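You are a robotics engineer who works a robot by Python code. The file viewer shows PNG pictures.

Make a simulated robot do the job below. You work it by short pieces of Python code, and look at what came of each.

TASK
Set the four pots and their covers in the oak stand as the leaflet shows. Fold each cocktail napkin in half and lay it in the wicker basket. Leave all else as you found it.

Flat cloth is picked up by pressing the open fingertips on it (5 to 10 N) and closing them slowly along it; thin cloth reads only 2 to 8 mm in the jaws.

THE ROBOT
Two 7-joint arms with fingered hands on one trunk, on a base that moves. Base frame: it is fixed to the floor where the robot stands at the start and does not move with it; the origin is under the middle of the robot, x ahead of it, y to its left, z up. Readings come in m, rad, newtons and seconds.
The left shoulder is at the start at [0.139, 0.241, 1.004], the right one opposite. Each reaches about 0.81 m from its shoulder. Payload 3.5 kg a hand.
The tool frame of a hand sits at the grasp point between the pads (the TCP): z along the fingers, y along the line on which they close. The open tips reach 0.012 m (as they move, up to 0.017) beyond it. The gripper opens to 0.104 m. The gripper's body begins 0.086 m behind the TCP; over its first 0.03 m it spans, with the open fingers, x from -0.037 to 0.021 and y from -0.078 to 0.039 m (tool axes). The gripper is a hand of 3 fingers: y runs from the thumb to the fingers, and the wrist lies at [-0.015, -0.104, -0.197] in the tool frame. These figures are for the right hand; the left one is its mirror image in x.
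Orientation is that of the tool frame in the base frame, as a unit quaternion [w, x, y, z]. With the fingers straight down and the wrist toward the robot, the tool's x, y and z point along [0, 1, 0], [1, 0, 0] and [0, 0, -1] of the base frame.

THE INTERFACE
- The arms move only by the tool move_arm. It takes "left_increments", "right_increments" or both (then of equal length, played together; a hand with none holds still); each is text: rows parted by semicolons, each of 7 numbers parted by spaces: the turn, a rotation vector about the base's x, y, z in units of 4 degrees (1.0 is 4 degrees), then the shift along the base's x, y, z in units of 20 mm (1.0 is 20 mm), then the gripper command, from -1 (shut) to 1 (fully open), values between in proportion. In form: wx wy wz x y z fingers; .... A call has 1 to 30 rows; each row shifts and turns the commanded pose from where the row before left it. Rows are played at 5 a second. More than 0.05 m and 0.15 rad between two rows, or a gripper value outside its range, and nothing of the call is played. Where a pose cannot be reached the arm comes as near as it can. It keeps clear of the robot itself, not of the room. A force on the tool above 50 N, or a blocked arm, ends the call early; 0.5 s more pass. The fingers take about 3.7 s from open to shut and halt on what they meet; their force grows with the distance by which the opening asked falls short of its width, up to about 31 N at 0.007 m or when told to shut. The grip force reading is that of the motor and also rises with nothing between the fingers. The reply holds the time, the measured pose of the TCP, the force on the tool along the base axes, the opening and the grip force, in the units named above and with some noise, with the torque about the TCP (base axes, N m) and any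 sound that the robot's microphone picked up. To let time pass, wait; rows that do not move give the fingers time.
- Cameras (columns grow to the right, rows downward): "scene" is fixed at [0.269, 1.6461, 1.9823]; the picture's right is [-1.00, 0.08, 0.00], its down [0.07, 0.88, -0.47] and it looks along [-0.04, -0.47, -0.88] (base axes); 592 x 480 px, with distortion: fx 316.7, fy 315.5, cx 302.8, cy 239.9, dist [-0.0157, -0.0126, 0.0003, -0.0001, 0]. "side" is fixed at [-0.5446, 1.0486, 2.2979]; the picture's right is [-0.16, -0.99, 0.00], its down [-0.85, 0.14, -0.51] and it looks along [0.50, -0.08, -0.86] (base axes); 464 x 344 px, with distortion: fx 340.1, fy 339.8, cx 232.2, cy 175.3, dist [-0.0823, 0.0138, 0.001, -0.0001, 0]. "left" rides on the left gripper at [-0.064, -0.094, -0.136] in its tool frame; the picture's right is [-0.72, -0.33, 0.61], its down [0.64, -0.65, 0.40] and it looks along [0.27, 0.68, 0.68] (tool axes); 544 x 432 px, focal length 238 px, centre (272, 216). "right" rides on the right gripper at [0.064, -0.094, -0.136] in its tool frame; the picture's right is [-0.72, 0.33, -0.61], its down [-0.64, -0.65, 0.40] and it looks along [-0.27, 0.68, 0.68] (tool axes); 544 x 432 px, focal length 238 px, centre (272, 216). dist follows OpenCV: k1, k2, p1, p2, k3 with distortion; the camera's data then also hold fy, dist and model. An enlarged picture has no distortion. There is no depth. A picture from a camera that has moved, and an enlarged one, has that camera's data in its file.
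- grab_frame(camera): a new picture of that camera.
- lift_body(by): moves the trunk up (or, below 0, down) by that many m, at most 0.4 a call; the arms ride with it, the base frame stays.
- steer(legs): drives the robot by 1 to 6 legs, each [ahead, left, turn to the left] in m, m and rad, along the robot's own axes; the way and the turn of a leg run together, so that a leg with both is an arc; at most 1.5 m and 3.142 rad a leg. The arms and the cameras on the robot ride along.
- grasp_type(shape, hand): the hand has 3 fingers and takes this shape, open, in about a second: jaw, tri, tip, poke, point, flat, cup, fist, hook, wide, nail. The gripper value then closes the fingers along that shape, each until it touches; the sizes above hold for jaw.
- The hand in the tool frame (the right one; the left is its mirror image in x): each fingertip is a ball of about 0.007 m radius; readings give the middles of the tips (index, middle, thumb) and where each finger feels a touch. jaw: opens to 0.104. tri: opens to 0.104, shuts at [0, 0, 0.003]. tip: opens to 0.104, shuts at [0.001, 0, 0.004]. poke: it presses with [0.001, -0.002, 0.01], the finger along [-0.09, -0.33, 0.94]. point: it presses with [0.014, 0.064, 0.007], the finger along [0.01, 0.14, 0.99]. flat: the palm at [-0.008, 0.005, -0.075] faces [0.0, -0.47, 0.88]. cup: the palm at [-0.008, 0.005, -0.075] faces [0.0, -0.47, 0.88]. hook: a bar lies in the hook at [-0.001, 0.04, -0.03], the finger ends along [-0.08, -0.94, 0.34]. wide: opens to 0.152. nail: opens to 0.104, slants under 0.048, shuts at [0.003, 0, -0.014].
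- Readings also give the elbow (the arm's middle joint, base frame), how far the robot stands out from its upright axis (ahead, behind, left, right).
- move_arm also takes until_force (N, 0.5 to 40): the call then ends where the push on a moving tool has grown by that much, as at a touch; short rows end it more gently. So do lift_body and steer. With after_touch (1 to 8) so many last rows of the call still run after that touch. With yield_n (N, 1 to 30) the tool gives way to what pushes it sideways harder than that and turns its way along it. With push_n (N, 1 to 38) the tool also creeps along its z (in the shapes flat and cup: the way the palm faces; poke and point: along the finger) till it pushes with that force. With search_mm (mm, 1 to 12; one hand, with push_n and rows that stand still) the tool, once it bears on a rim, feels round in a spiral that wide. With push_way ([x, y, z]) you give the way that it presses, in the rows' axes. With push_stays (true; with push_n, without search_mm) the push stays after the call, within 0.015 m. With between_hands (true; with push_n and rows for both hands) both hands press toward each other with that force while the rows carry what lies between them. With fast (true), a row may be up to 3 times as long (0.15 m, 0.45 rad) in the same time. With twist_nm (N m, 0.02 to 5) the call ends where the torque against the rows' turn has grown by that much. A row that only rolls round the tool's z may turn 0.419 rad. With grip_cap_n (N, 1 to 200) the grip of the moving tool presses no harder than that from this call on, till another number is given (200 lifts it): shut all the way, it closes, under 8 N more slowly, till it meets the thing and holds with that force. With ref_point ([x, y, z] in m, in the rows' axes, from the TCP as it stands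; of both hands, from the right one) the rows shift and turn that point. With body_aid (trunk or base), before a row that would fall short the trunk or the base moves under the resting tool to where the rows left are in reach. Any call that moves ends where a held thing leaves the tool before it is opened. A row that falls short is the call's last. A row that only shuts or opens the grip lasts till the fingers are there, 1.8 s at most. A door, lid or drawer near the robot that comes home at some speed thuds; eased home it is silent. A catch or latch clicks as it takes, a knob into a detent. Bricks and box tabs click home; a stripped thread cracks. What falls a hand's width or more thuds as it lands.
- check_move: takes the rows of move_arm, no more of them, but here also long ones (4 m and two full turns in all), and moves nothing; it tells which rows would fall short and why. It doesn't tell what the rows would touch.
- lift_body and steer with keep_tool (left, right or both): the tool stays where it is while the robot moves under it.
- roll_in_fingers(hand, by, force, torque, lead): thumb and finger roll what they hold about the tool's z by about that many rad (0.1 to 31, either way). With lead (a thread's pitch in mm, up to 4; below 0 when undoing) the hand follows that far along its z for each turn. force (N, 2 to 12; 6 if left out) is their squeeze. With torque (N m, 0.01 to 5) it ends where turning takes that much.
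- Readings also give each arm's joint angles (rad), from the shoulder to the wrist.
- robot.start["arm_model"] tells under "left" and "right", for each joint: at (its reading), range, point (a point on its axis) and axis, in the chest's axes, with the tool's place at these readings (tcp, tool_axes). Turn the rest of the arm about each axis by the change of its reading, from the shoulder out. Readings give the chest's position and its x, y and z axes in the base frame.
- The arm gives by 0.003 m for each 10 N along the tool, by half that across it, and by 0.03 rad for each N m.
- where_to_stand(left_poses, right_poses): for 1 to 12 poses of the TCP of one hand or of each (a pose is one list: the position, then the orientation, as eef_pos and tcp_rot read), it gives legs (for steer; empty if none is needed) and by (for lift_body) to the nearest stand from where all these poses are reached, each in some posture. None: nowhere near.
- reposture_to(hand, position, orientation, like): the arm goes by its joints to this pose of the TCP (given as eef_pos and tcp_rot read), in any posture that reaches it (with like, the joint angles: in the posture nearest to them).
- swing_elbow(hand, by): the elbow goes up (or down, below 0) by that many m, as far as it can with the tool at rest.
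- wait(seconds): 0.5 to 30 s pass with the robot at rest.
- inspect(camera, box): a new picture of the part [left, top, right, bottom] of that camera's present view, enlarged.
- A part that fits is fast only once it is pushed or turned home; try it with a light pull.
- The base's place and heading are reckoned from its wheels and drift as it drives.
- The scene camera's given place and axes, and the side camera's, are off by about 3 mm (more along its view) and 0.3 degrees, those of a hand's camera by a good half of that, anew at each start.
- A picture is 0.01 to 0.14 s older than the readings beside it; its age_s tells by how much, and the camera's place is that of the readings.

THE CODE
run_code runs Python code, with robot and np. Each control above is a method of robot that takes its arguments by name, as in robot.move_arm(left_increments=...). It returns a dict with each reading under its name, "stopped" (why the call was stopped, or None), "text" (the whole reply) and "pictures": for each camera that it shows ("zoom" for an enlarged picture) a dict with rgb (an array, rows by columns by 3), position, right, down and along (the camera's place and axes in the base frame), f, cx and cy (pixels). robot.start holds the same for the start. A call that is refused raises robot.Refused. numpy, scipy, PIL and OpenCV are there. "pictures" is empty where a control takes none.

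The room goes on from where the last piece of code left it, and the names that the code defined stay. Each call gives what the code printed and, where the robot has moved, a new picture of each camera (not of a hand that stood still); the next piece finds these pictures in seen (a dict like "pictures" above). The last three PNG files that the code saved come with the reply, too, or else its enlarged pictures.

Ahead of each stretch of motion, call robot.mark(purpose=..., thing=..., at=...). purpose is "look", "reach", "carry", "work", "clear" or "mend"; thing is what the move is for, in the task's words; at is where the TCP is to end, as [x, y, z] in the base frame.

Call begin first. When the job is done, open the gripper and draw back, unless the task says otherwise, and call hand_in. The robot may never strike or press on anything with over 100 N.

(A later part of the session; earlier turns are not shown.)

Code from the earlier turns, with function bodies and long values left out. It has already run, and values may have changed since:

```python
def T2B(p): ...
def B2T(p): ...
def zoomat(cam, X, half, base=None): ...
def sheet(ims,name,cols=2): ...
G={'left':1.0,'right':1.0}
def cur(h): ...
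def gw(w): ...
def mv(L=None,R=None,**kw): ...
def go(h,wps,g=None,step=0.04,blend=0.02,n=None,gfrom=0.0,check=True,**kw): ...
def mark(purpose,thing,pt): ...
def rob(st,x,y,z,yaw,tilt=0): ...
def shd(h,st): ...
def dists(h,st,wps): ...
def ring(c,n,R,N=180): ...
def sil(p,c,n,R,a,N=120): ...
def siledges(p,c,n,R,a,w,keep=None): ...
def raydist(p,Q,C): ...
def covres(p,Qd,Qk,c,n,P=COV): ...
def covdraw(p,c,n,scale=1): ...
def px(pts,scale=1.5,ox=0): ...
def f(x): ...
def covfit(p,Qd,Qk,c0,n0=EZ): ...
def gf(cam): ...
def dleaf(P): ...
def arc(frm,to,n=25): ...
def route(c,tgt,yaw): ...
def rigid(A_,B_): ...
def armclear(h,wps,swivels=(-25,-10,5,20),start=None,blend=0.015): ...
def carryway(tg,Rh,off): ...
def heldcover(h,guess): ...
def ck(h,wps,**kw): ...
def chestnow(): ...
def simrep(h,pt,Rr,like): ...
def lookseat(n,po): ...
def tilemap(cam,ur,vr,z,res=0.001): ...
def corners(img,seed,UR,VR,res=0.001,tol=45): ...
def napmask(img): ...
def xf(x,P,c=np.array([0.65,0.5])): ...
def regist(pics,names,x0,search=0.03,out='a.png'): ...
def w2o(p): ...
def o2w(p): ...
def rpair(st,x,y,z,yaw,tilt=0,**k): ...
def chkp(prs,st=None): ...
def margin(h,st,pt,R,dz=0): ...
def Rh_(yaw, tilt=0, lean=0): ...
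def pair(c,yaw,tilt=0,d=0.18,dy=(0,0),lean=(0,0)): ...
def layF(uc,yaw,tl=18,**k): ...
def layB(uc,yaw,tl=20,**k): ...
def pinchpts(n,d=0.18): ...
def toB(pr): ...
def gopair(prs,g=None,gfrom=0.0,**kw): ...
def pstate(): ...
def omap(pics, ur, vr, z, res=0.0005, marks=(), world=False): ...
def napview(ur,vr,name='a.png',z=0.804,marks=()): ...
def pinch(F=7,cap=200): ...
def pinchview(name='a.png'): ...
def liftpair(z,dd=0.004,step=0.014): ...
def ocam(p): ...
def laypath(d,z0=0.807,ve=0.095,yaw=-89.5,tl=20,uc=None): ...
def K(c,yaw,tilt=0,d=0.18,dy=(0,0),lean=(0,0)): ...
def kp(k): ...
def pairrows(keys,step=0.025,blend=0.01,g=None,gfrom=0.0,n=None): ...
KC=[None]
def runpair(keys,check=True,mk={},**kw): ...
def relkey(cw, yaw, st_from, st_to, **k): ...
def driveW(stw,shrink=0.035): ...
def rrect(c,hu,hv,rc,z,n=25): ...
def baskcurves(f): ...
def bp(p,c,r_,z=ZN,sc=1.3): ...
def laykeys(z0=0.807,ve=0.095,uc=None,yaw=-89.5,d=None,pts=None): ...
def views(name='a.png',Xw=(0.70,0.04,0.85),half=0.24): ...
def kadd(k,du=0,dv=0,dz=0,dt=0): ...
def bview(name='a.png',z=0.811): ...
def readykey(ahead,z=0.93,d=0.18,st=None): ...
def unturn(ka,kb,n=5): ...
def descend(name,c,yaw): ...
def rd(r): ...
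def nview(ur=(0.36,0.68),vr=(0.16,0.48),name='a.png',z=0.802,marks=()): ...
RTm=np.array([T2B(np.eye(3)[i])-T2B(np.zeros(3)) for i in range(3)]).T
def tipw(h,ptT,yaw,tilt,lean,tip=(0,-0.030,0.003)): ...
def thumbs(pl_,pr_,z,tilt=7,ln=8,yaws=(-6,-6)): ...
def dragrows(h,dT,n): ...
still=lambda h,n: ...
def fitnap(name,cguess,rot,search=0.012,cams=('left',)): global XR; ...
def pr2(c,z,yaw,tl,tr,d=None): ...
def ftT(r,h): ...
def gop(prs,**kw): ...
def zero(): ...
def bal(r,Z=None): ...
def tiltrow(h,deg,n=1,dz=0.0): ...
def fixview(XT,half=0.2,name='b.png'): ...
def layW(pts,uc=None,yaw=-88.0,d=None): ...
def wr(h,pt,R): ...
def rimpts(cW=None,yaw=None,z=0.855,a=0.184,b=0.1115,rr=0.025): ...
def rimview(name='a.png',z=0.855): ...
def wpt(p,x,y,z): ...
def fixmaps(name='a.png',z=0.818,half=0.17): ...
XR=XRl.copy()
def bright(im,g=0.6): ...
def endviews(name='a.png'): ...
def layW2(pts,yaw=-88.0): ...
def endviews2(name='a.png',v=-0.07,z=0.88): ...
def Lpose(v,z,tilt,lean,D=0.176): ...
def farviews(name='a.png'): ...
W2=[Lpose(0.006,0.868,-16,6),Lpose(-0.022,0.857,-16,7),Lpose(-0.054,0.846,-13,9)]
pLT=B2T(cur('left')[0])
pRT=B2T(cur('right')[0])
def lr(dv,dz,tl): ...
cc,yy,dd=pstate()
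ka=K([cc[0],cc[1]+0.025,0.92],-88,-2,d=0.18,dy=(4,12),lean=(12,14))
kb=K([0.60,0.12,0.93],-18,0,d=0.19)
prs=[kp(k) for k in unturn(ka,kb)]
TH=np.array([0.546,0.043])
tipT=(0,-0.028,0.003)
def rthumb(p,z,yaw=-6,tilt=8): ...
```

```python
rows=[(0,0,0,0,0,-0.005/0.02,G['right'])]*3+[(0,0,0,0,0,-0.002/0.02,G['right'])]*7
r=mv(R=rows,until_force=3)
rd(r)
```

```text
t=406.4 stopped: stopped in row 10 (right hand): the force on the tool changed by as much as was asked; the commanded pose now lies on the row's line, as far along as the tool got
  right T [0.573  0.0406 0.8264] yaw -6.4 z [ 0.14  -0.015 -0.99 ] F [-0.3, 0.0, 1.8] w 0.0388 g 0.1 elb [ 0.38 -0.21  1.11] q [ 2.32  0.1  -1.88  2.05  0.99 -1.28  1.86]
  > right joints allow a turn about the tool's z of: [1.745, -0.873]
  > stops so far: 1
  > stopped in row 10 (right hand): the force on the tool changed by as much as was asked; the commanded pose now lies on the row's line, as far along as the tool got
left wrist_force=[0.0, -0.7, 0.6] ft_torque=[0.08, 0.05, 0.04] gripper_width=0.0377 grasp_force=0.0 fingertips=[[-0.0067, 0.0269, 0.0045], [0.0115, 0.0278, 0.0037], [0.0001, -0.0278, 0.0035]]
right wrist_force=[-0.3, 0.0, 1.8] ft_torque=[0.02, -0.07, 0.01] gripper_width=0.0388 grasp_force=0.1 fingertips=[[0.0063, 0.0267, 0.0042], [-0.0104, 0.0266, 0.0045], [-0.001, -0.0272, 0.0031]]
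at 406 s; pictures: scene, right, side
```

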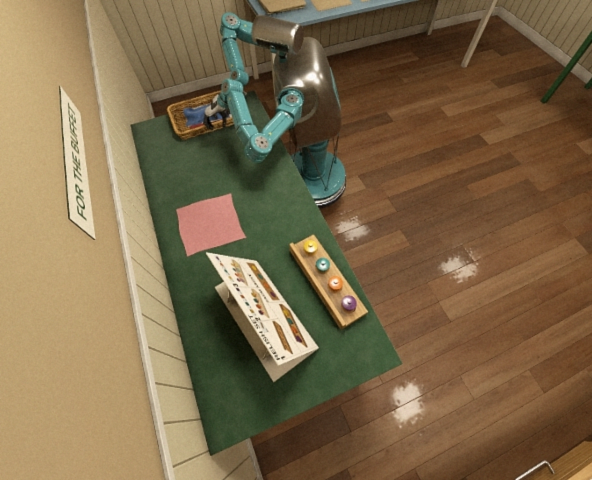

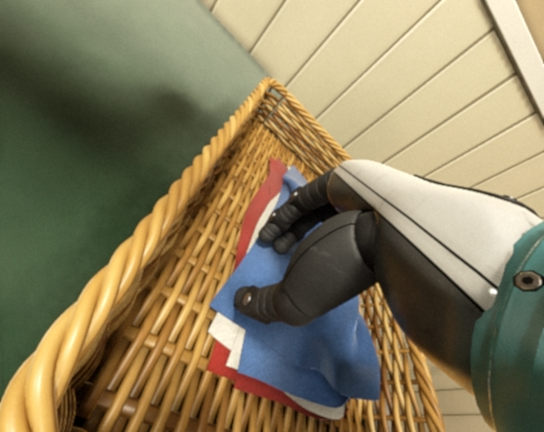

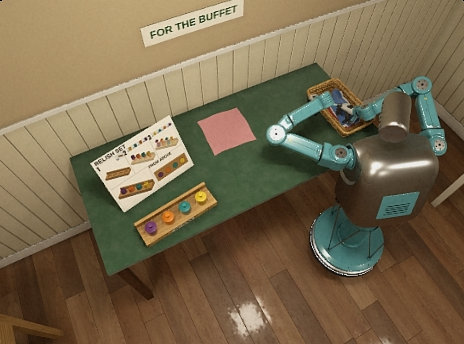

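```python
def nearview(name='a.png',z=0.814):
    pr=gf('right'); pl=gf('left')
    sheet([bright(omap([pl],(0.47,0.80),(-0.11,0.11),z,res=0.0004),0.75),bright(omap([pr],(0.47,0.80),(-0.11,0.11),z,res=0.0004),0.75)],name,2)
nearview('b.png')
def trow(h,du,dv,dz):
    d=RTm@np.array([du,dv,dz])/0.02; return (0,0,0,d[0],d[1],d[2],G[h])
r=mv(R=[trow('right',0,0,0.0012),trow('right',-0.004,-0.0015,0),trow('right',-0.004,-0.0015,0)])
nearview()
```

```text
t=407.3 stopped: None
  right T [0.5649 0.0371 0.827 ] yaw -6.4 z [ 0.141 -0.017 -0.99 ] F [-0.4, 0.3, -0.1] w 0.0398 g 0.1 elb [ 0.38 -0.22  1.11] q [ 2.32  0.12 -1.88  2.09  0.99 -1.3   1.87]
  > right joints allow a turn about the tool's z of: [1.745, -0.873]
  > stops so far: 1
at 407 s; pictures: scene, right, side, b.png, a.png
```

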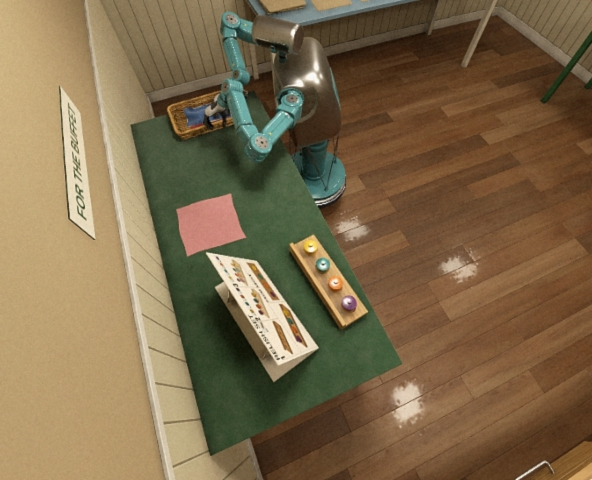

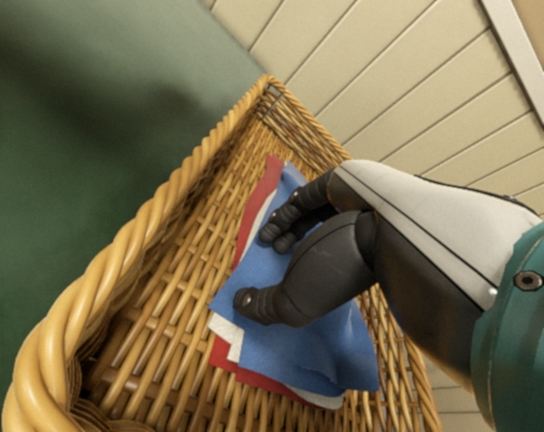

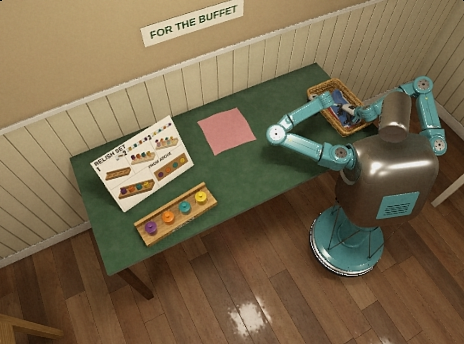

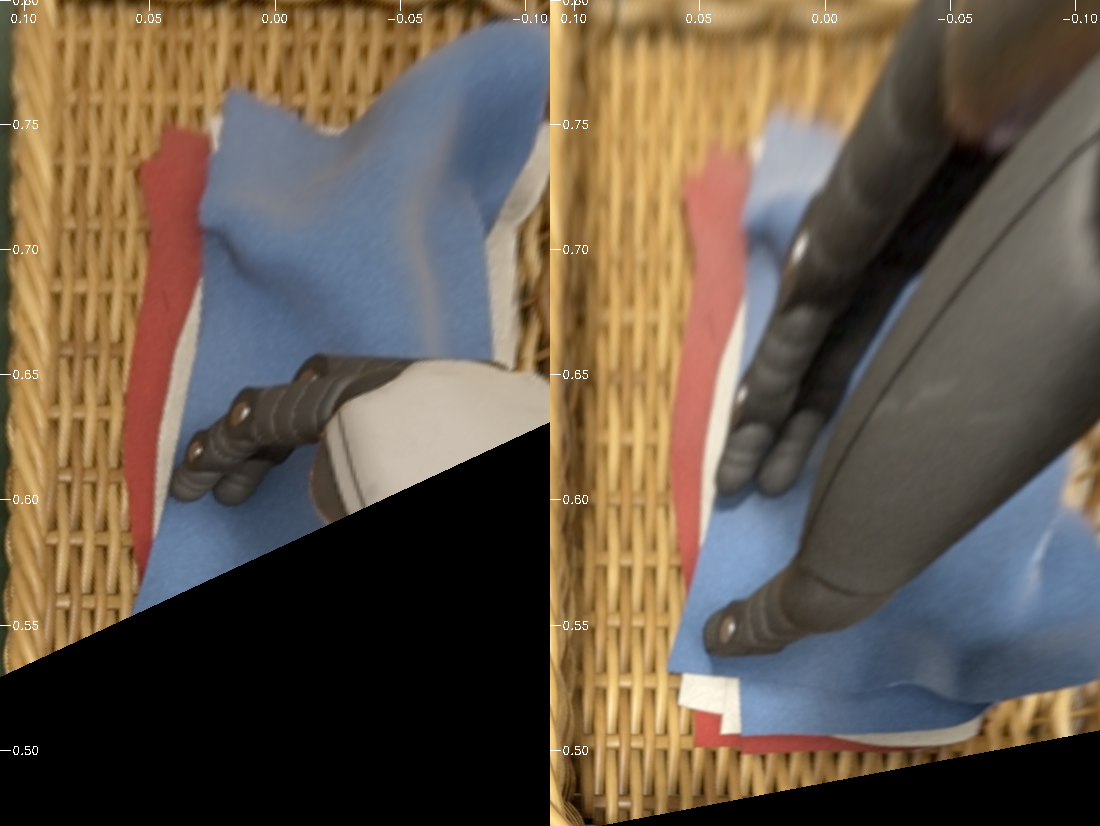

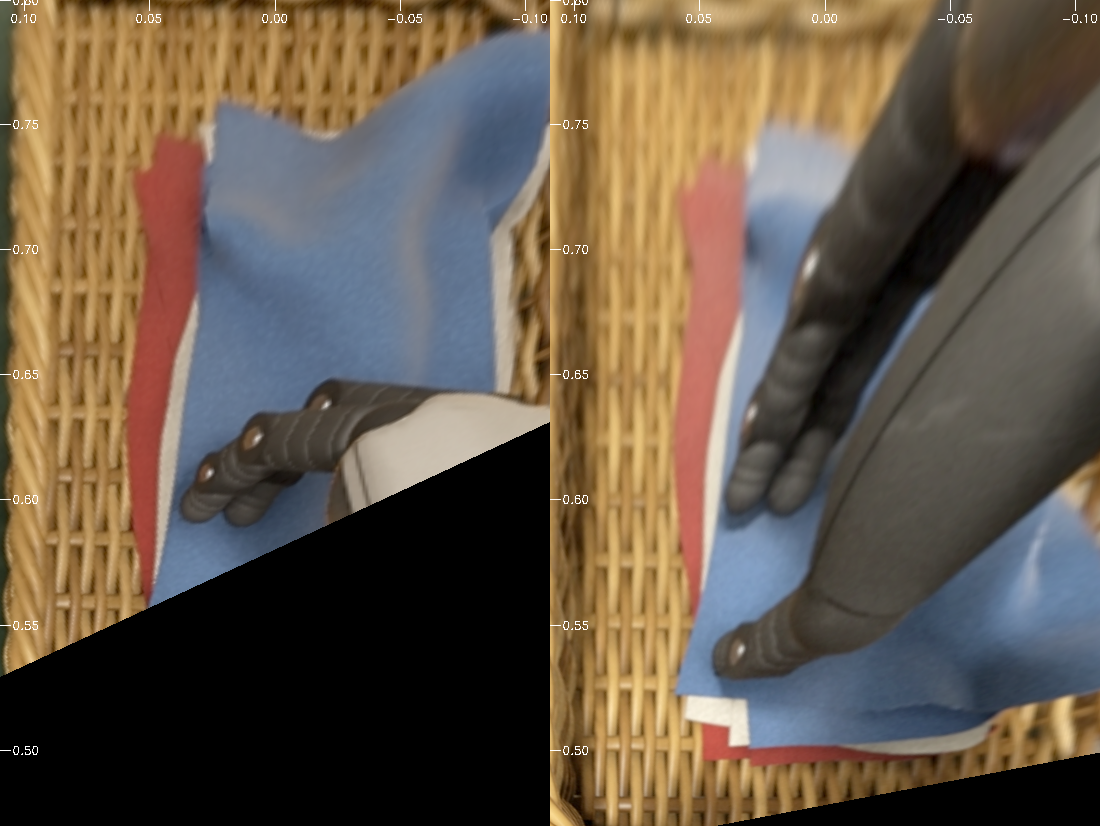

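```python
r=mv(R=[trow('right',0,0,0.0014),trow('right',0,0,0),trow('right',-0.004,-0.002,0),trow('right',-0.004,-0.002,0)])
nearview()
```

```text
t=408.4 stopped: None
  right T [0.5572 0.0338 0.8279] yaw -6.3 z [ 0.142 -0.016 -0.99 ] F [-0.2, 0.5, -0.6] w 0.0394 g 0.2 elb [ 0.38 -0.22  1.11] q [ 2.33  0.14 -1.88  2.13  0.98 -1.31  1.89]
  > right joints allow a turn about the tool's z of: [1.571, -1.047]
  > stops so far: 1
at 409 s; pictures: scene, right, side, a.png
```

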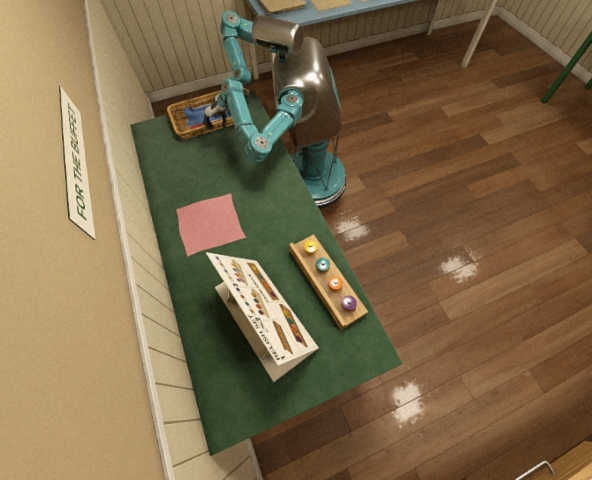

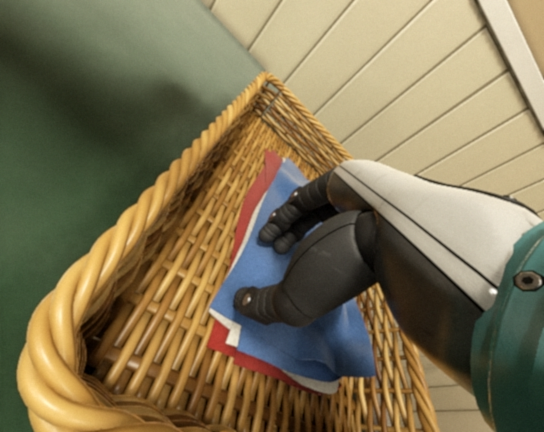

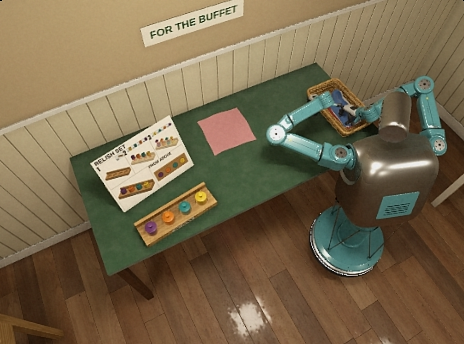

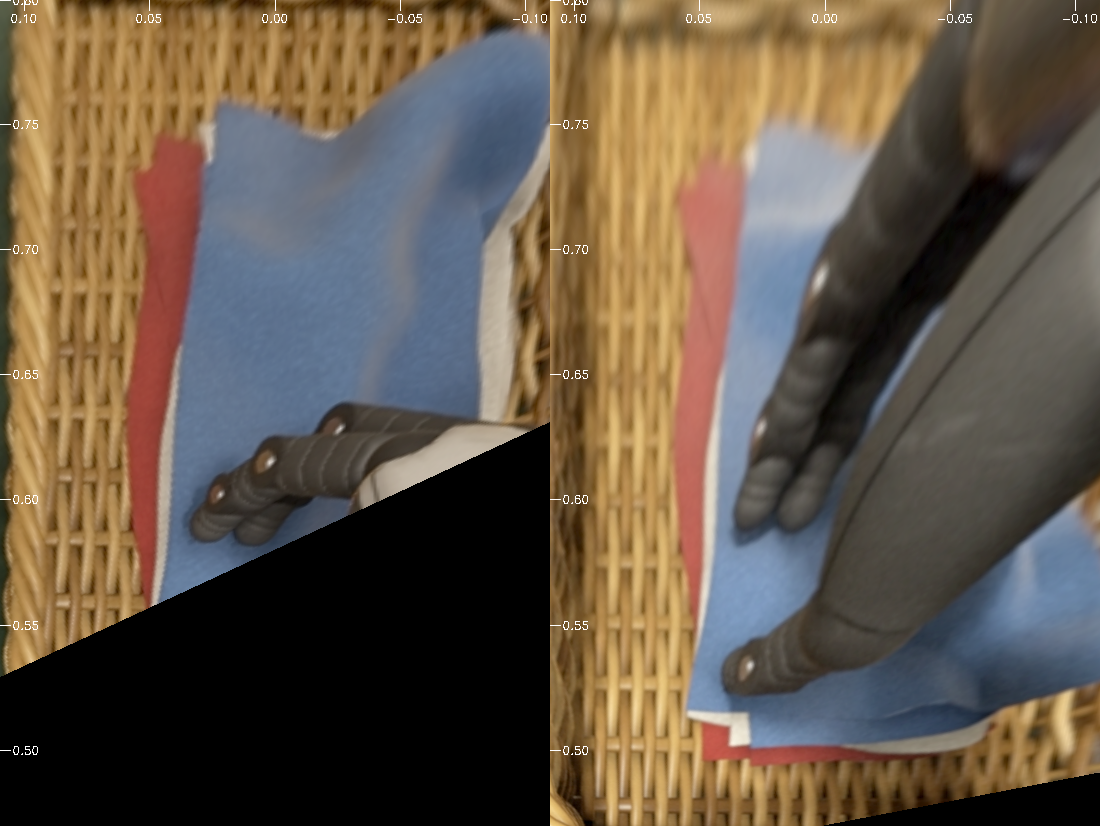

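```python
r=mv(R=[trow('right',-0.004,-0.003,0.0002)]*4)
nearview()
```

```text
t=409.9 stopped: None
  right T [0.5414 0.0211 0.8291] yaw -6.4 z [ 0.142 -0.016 -0.99 ] F [-0.4, 0.2, -0.8] w 0.0394 g 0.1 elb [ 0.37 -0.24  1.12] q [ 2.33  0.19 -1.88  2.21  0.98 -1.33  1.91]
  > right joints allow a turn about the tool's z of: [1.571, -1.047]
  > stops so far: 1
at 410 s; pictures: scene, right, side, a.png
```

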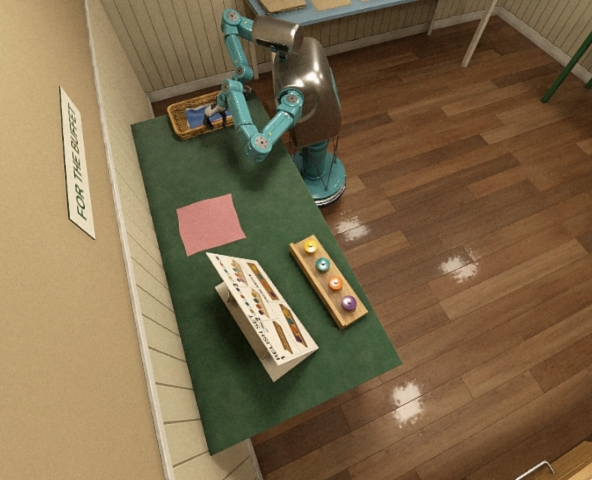

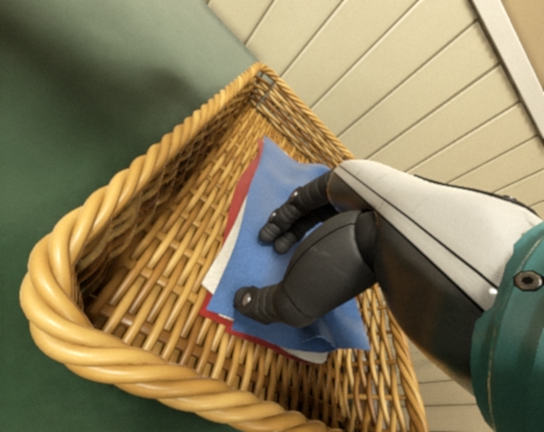

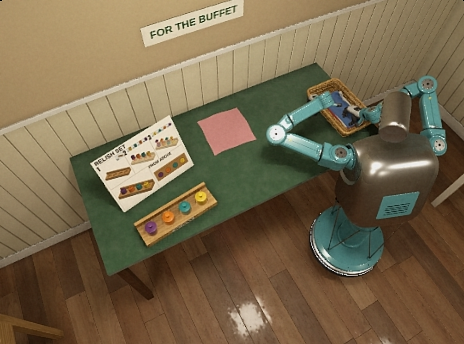

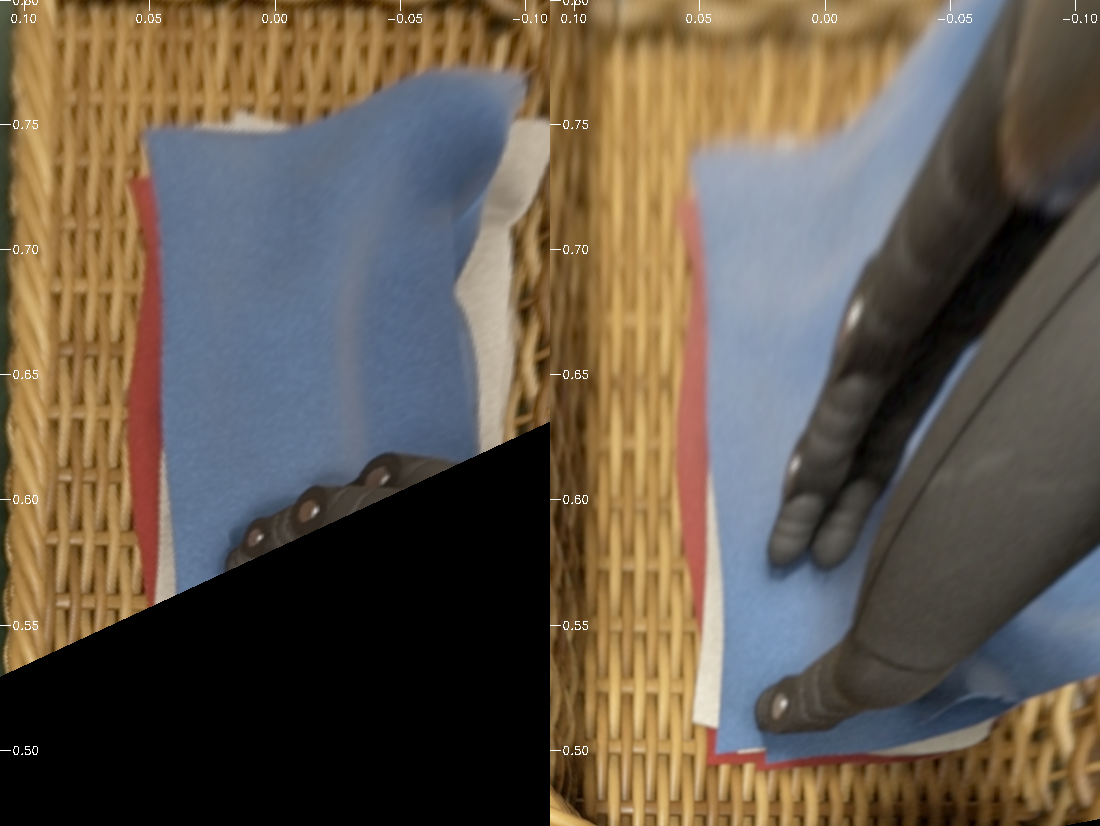

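```python
Rr=Rh_(-1,0,0)
p0=B2T(cur('right')[0]); R0_=cur('right')[1]
mark('work','blue cocktail napkin',[0.652,-0.058,0.837])
wps=[(T2B(p0+np.array([0.004,0,0.03])),R0_),(T2B(np.array([0.62,0.008,0.868])),Rr),(T2B(np.array([0.652,0.004,0.858])),Rr)]
go('right',wps,g=1.0,gfrom=0.15,step=0.009)
wps=[(T2B(np.array(p_)),Rr) for p_ in [(0.652,0.002,0.833),(0.652,-0.025,0.833),(0.652,-0.045,0.835)]]
go('right',wps,step=0.009,blend=0.004)
nearview(z=0.818)
fixview([0.64,-0.01,0.82],0.17)
```

```text
t=413.7 stopped: None
  right T [0.652  0.005  0.8583] yaw -0.8 z [-0.003  0.    -1.   ] F [-0.6, 0.0, -0.4] w 0.0979 g 0.1 elb [ 0.38 -0.23  1.1 ] q [ 2.27  0.15 -1.82  1.63  1.31 -1.09  1.24]
  > right joints allow a turn about the tool's z of: [1.396, -1.745]
  > stops so far: 1
t=416.4 stopped: None
  right T [ 0.6518 -0.0454  0.8347] yaw -0.8 z [-0.002 -0.001 -1.   ] F [-0.6, 0.3, -0.4] w 0.0979 g 0.1 elb [ 0.36 -0.26  1.09] q [ 2.24  0.28 -1.87  1.68  1.26 -1.02  1.19]
  > right joints allow a turn about the tool's z of: [1.745, -1.92]
  > stops so far: 1
at 417 s; pictures: scene, right, side, a.png, b.png
```

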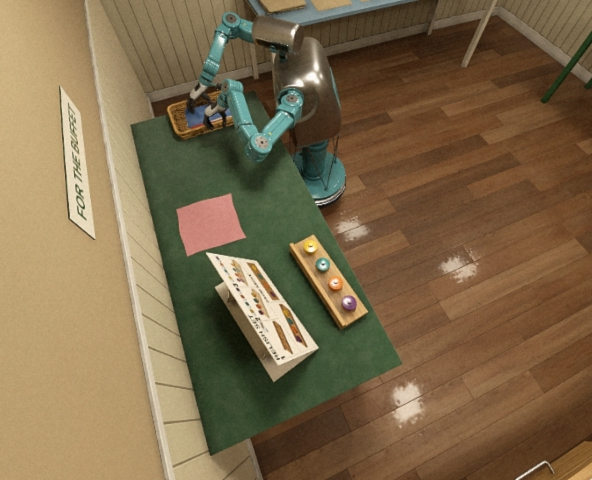

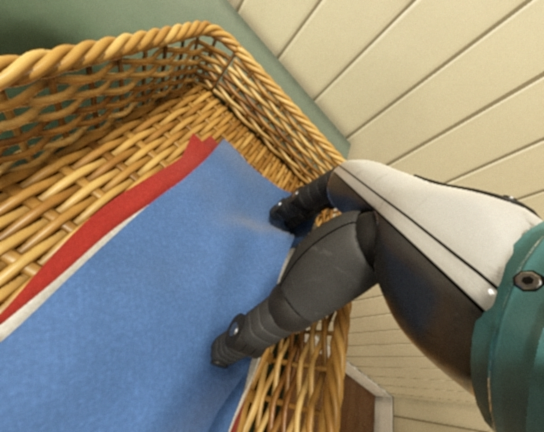

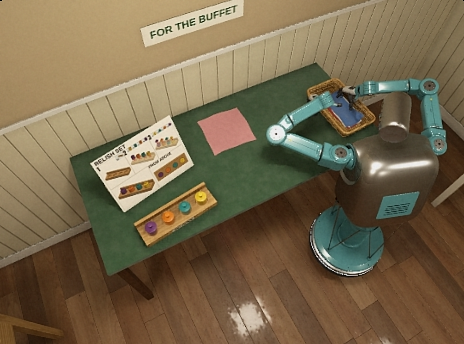

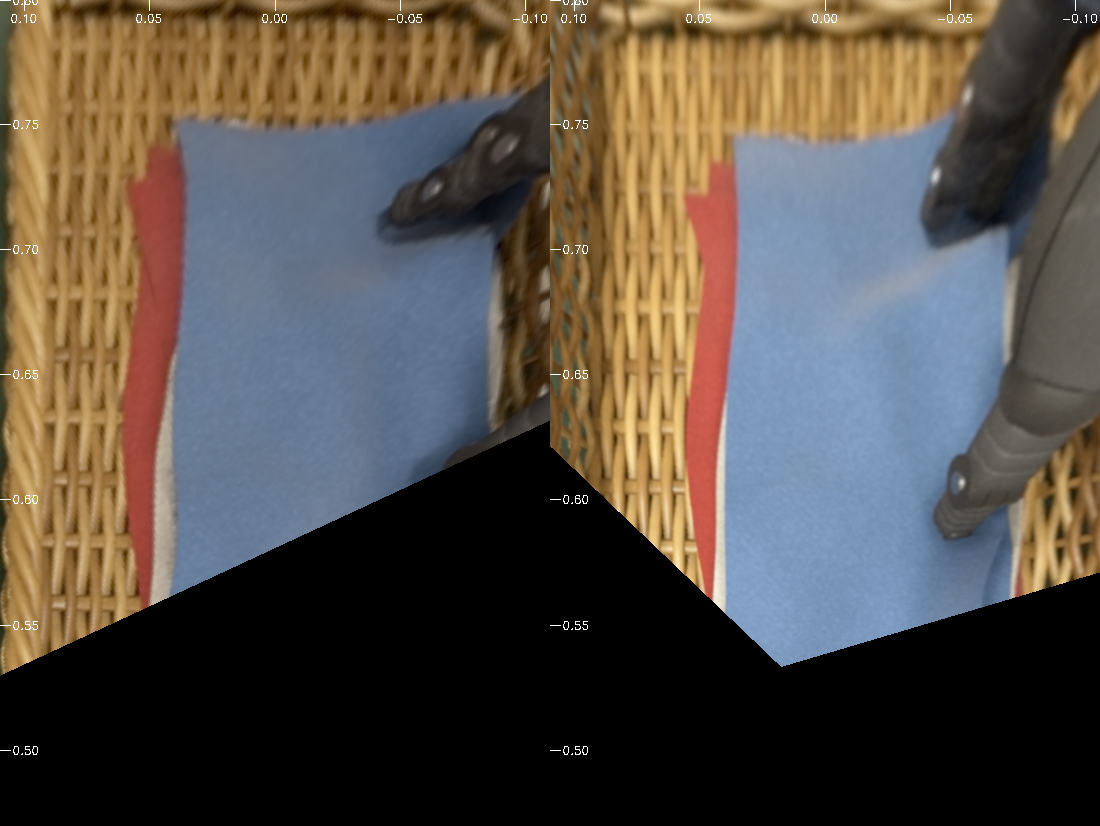

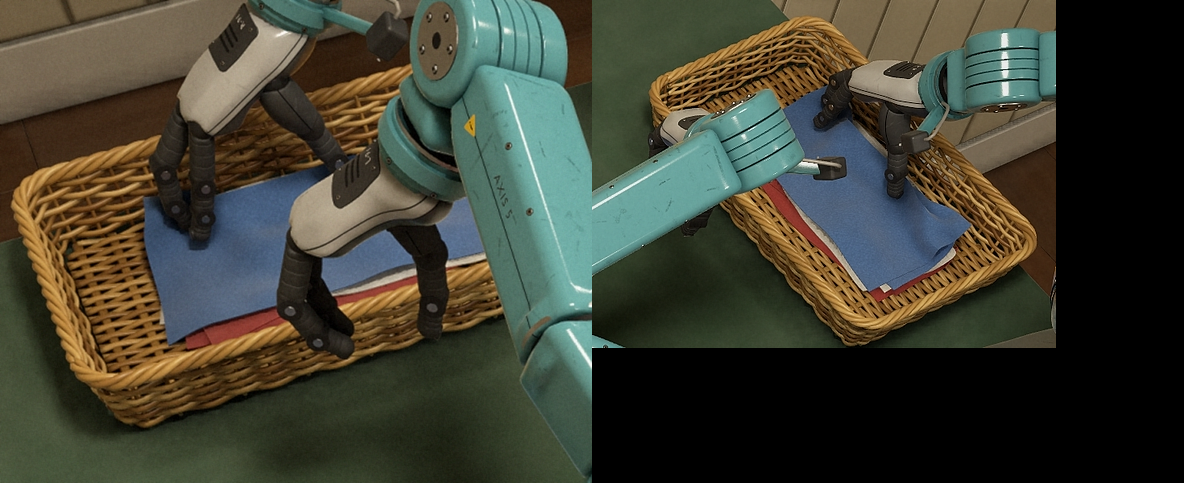

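```python
wps=[(T2B(np.array(p_)),Rr) for p_ in [(0.651,-0.057,0.835)]]
go('right',wps,step=0.006,blend=0.004)
go('right',[(T2B(np.array((0.651,-0.057,0.865))),Rr),(T2B(np.array((0.64,-0.045,0.90))),Rr)],step=0.014)
nearview(z=0.818)
zs,zd=endviews2(name='b.png',v=0.0,z=0.83)
```

```text
t=420.1 stopped: None
  right T [ 0.651  -0.0564  0.8349] yaw -0.8 z [-0.002 -0.001 -1.   ] F [-0.5, 0.4, -0.3] w 0.0979 g 0.1 elb [ 0.36 -0.27  1.09] q [ 2.26  0.3  -1.89  1.69  1.27 -1.    1.18]
  > right joints allow a turn about the tool's z of: [1.92, -1.92]
  > stops so far: 1
t=422.2 stopped: None
  right T [ 0.6402 -0.0452  0.9006] yaw -1.4 z [-0.002 -0.001 -1.   ] F [-0.3, 0.0, -0.2] w 0.0979 g 0.0 elb [ 0.35 -0.26  1.12] q [ 2.37  0.3  -1.81  1.69  1.41 -1.1   1.13]
  > right joints allow a turn about the tool's z of: [1.745, -1.92]
  > stops so far: 1
at 423 s; pictures: scene, right, side, a.png, b.png
```

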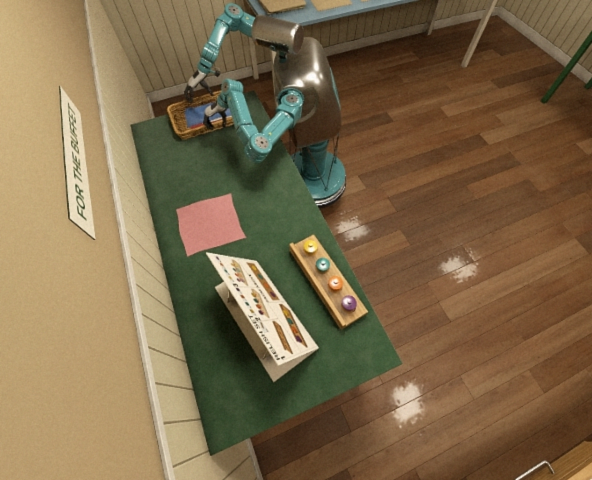

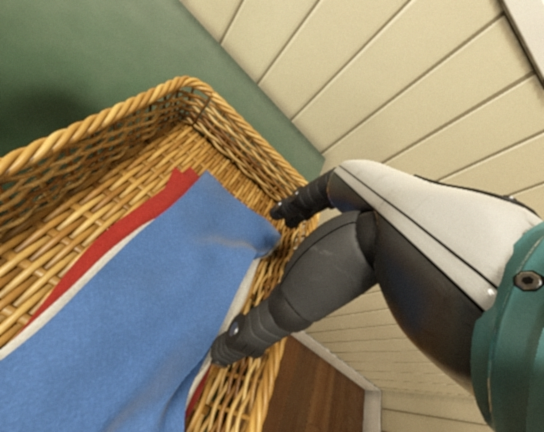

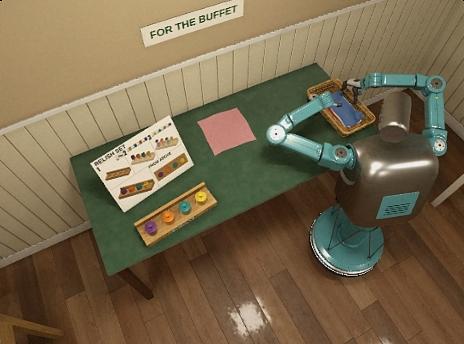

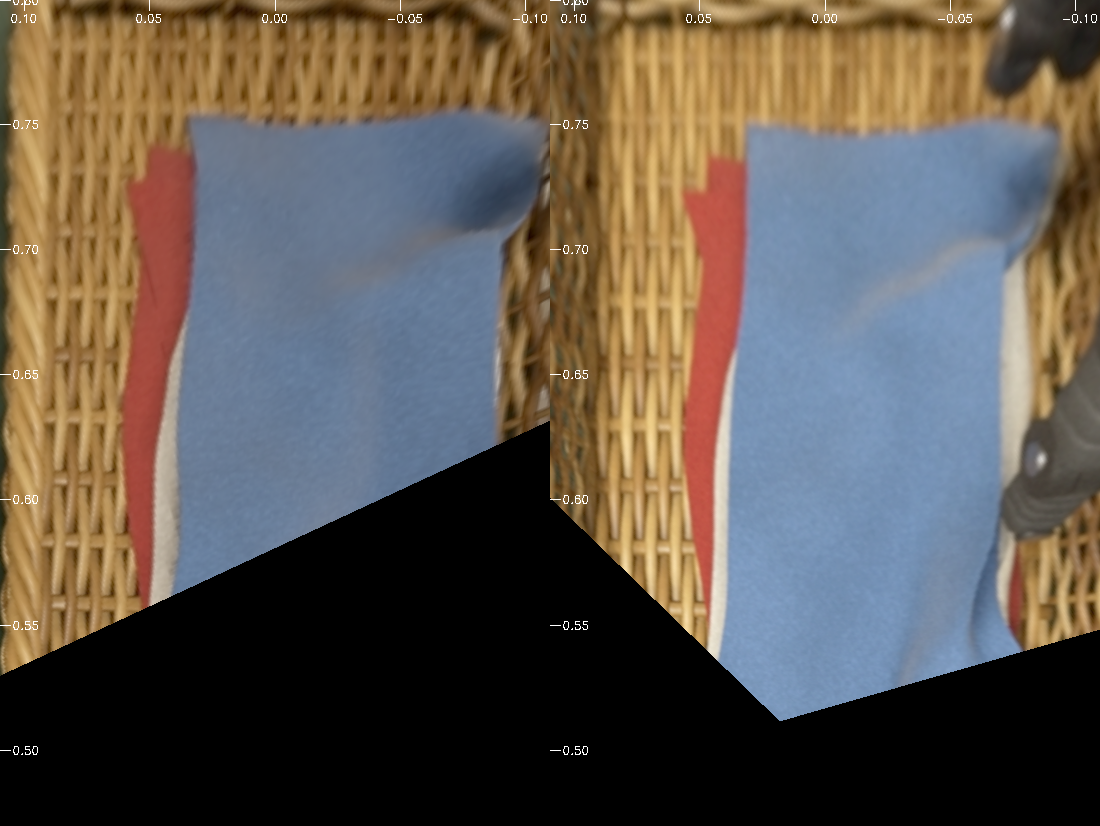

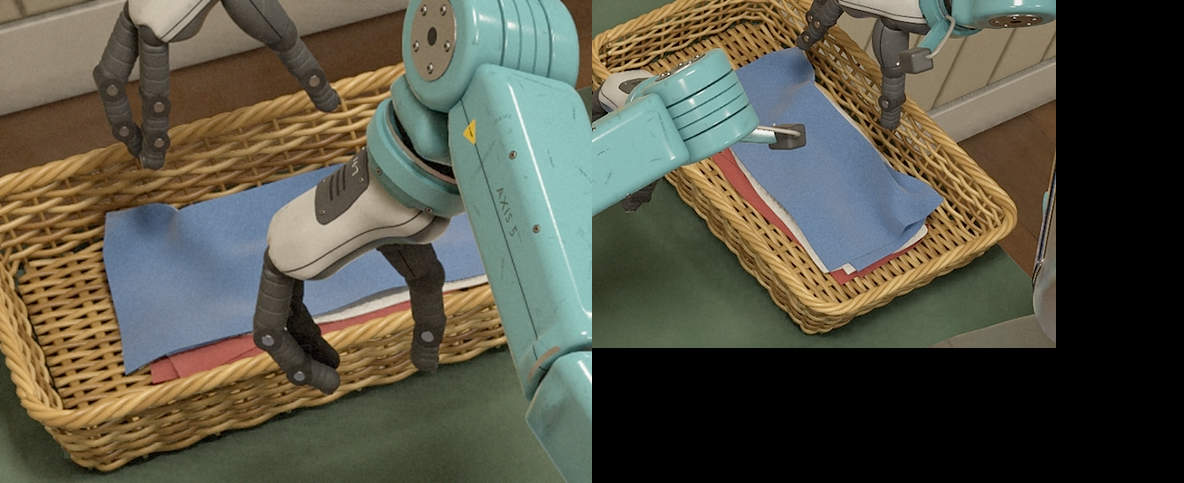

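```python
zs=zoomat('scene',T2B(np.array([0.795,0.04,0.815])),0.04)
zd=zoomat('side',T2B(np.array([0.59,0.01,0.82])),0.06)
z2=robot.inspect(camera='left',box=[340,60,480,170])['pictures']['zoom']
z1=robot.inspect(camera='right',box=[140,150,260,250])['pictures']['zoom']
sheet([bright(i['rgb'],0.7) for i in [zs,zd,z2,z1]],'a.png',2)
rimview('b.png')
```

```text
at 426 s; pictures: a.png, b.png
```

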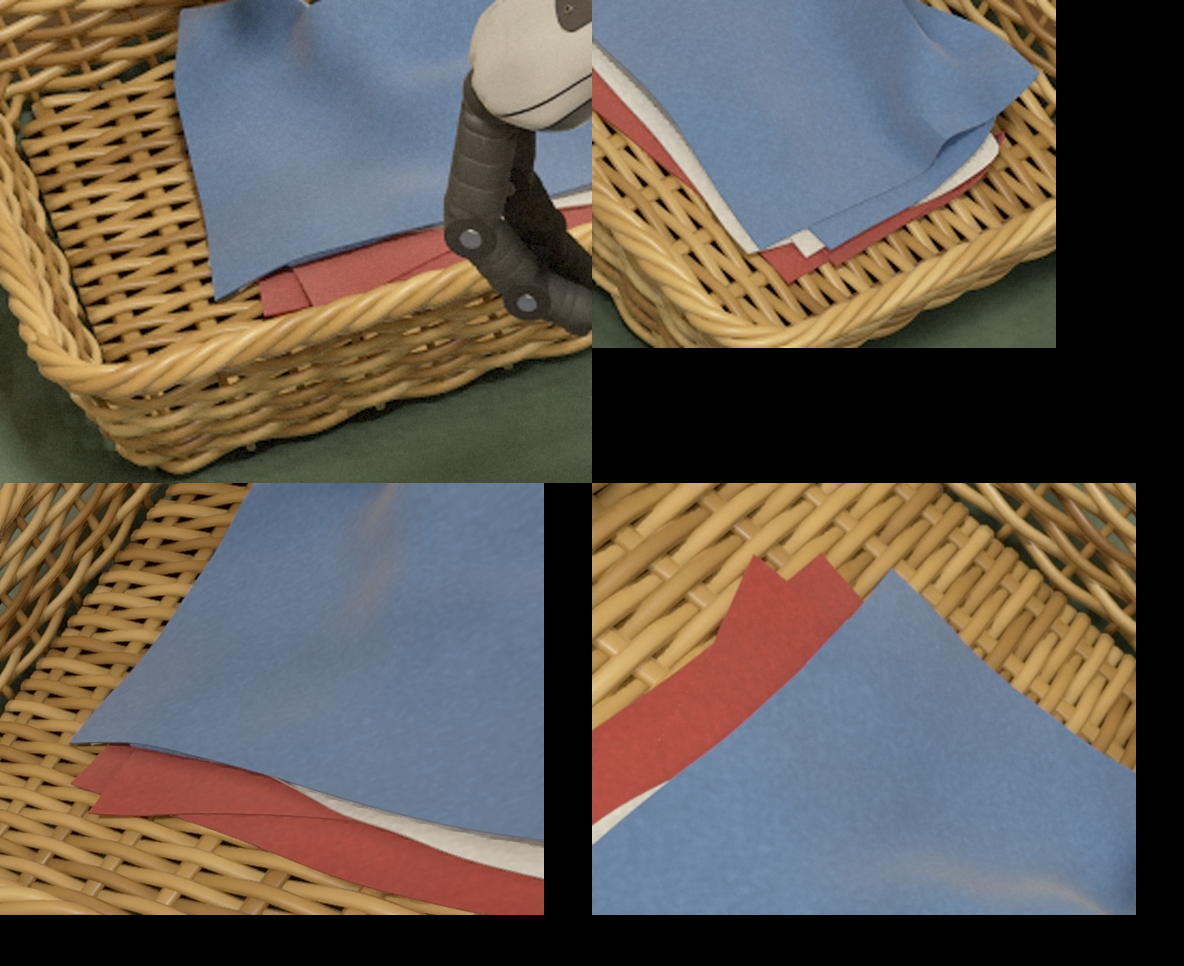

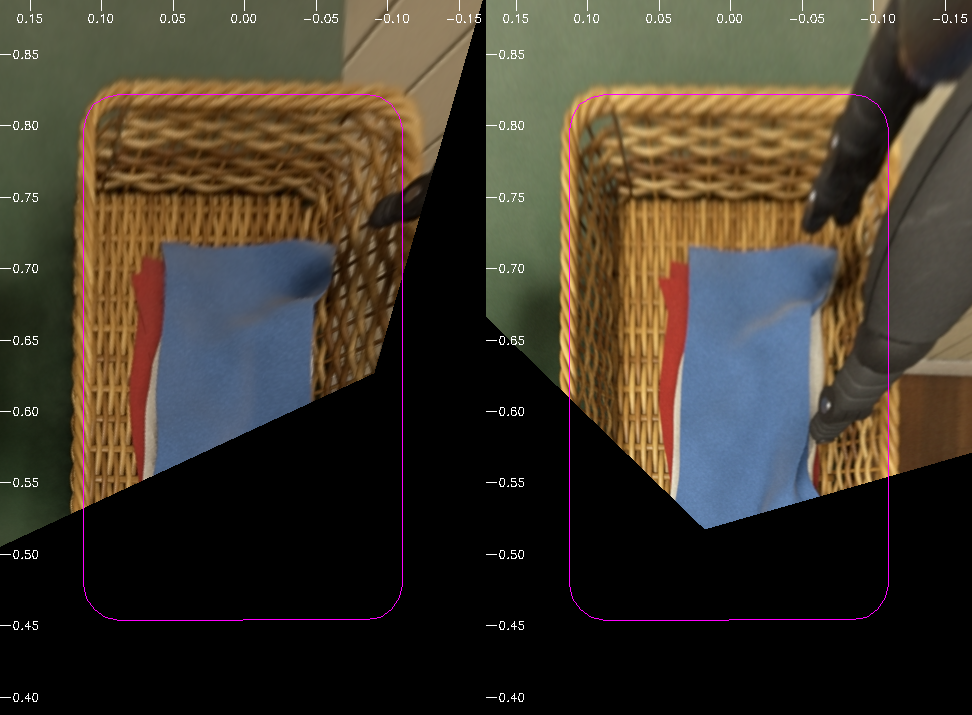

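```python
DP=0.195
mark('reach','pink cocktail napkin',w2o([0.880,0.656,0.8135]))
kb=readykey(0.703,0.93,DP); kb[4]=0.0
gop([kp(kb)],gr=gw(0.04),gfr=0.0,step=0.018)
KC[0]=kb.copy()
driveW((0.172,0.656,0.0))
pl=gf('left'); pr=gf('right')
XRn=regist([pl,pr],['pink'],XR,0.03,'a.png'); print(XRn, XR)
XRl=regist([pl],['pink'],XRn,0.008,'b.png'); print(XRl)
```

```text
t=430.3 stopped: None
  left T [0.771  0.0001 0.9301] yaw -21.8 z [-0.003  0.003 -1.   ] F [0.5, 0.1, 0.3] w 0.0377 g 0.0 elb [0.6  0.31 1.04] q [ 2.02  0.35 -1.3   1.32  1.06 -1.52  0.92]
  right T [ 0.6975 -0.1802  0.9294] yaw -21.6 z [ 0.012  0.003 -1.   ] F [-0.5, -0.1, -0.5] w 0.0405 g 0.1 elb [ 0.34 -0.28  1.12] q [ 2.35  0.36 -1.84  1.34  1.44 -1.18  1.03]
  > left joints allow a turn about the tool's z of: [1.396, -1.222]
  > right joints allow a turn about the tool's z of: [1.222, -1.396]
  > stops so far: 1
t=433.4 stopped: None
  left T [0.8269 0.7188 0.9302] yaw -2.7 z [-0.004  0.002 -1.   ] F [0.1, 0.0, 0.0] w 0.0377 g 0.2 elb [0.57 0.95 1.04] q [ 2.02  0.35 -1.3   1.32  1.06 -1.52  0.92]
  right T [0.8166 0.5244 0.9296] yaw -2.5 z [ 0.01   0.007 -1.   ] F [-0.3, 0.0, -0.4] w 0.0405 g 0.0 elb [0.51 0.32 1.12] q [ 2.35  0.36 -1.84  1.34  1.44 -1.18  1.03]
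  > stops so far: 1
stance [ 0.1191  0.6555 -2.879 ] [-0.0985, 0.6589, 0.276] [0.018, 0.6924, 1.007] [0.77, 0.24, 0.39, 0.39]
world stance by old registration [0.172  0.6507 0.    ] -0.8458771244970085
reg [-0.0509 -0.0032] rot -2.11 n 151 med res 0.0007
[-0.0509 -0.0032 -0.0369] [-0.0585 -0.0121 -0.0355]
reg [-0.0484 -0.004 ] rot -2.16 n 80 med res 0.0004
[-0.0484 -0.004  -0.0377]
at 433 s; pictures: scene, right, left, side, a.png, b.png
```

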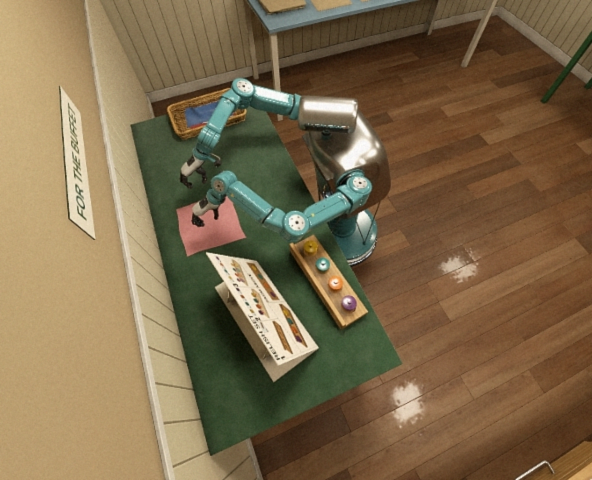

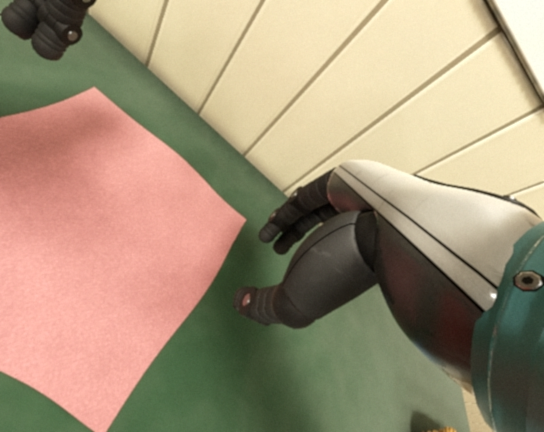

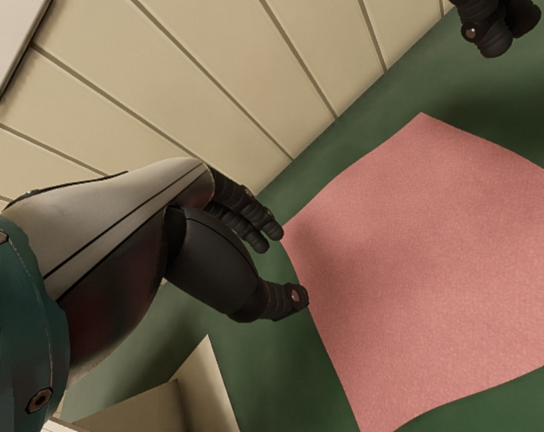

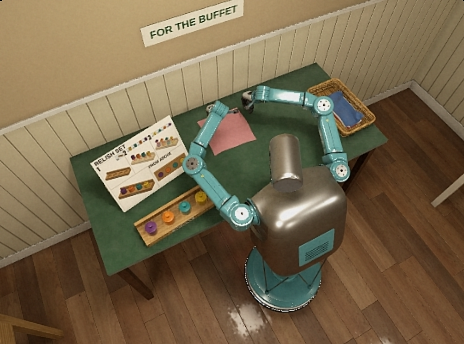

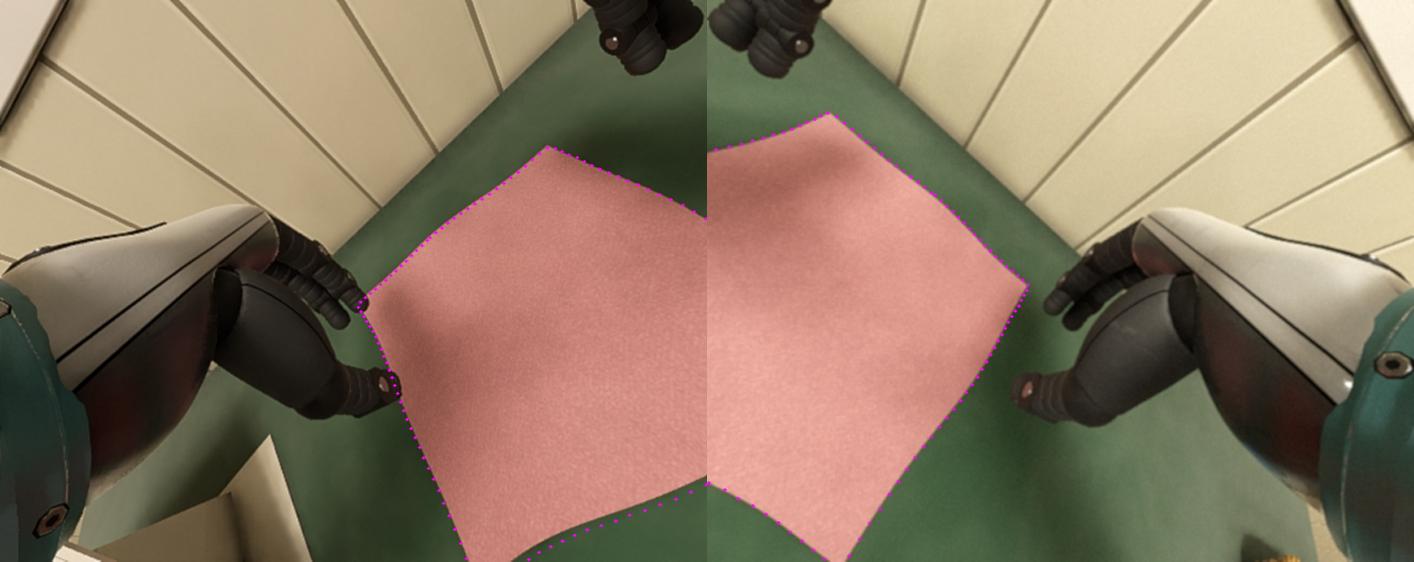

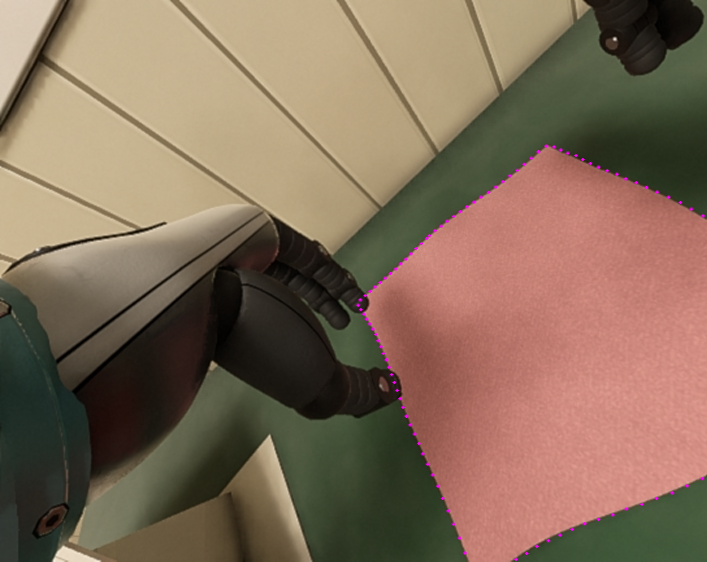

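```python
XR=XRl.copy(); cl,yl=pinchpts('pink',DP); print(cl,yl)
mk=[kp(K([cl[0],cl[1],0.81],yl,0,d=DP))[i][0][:2] for i in (0,1)]; print(mk)
nview(ur=(cl[0]-0.16,cl[0]+0.16),vr=(cl[1]-0.16,cl[1]+0.16),name='c.png',marks=mk)
prs=[pr2(cl,0.86,yl,0,0),pr2(cl,0.83,yl,0,0),pr2(cl,0.8148,yl,0,0)]
print(chkp(prs))
print('left elbow now (world)',o2w([0.57,0.95,1.04]))
```

```text
[0.8357 0.6416 0.802 ] -4.414764389718842
[array([0.8432, 0.7388]), array([0.8282, 0.5444])]
every row is in reach
left elbow now (world) [0.6013 0.9525 1.04  ]
at 433 s; pictures: scene, side, c.png
```

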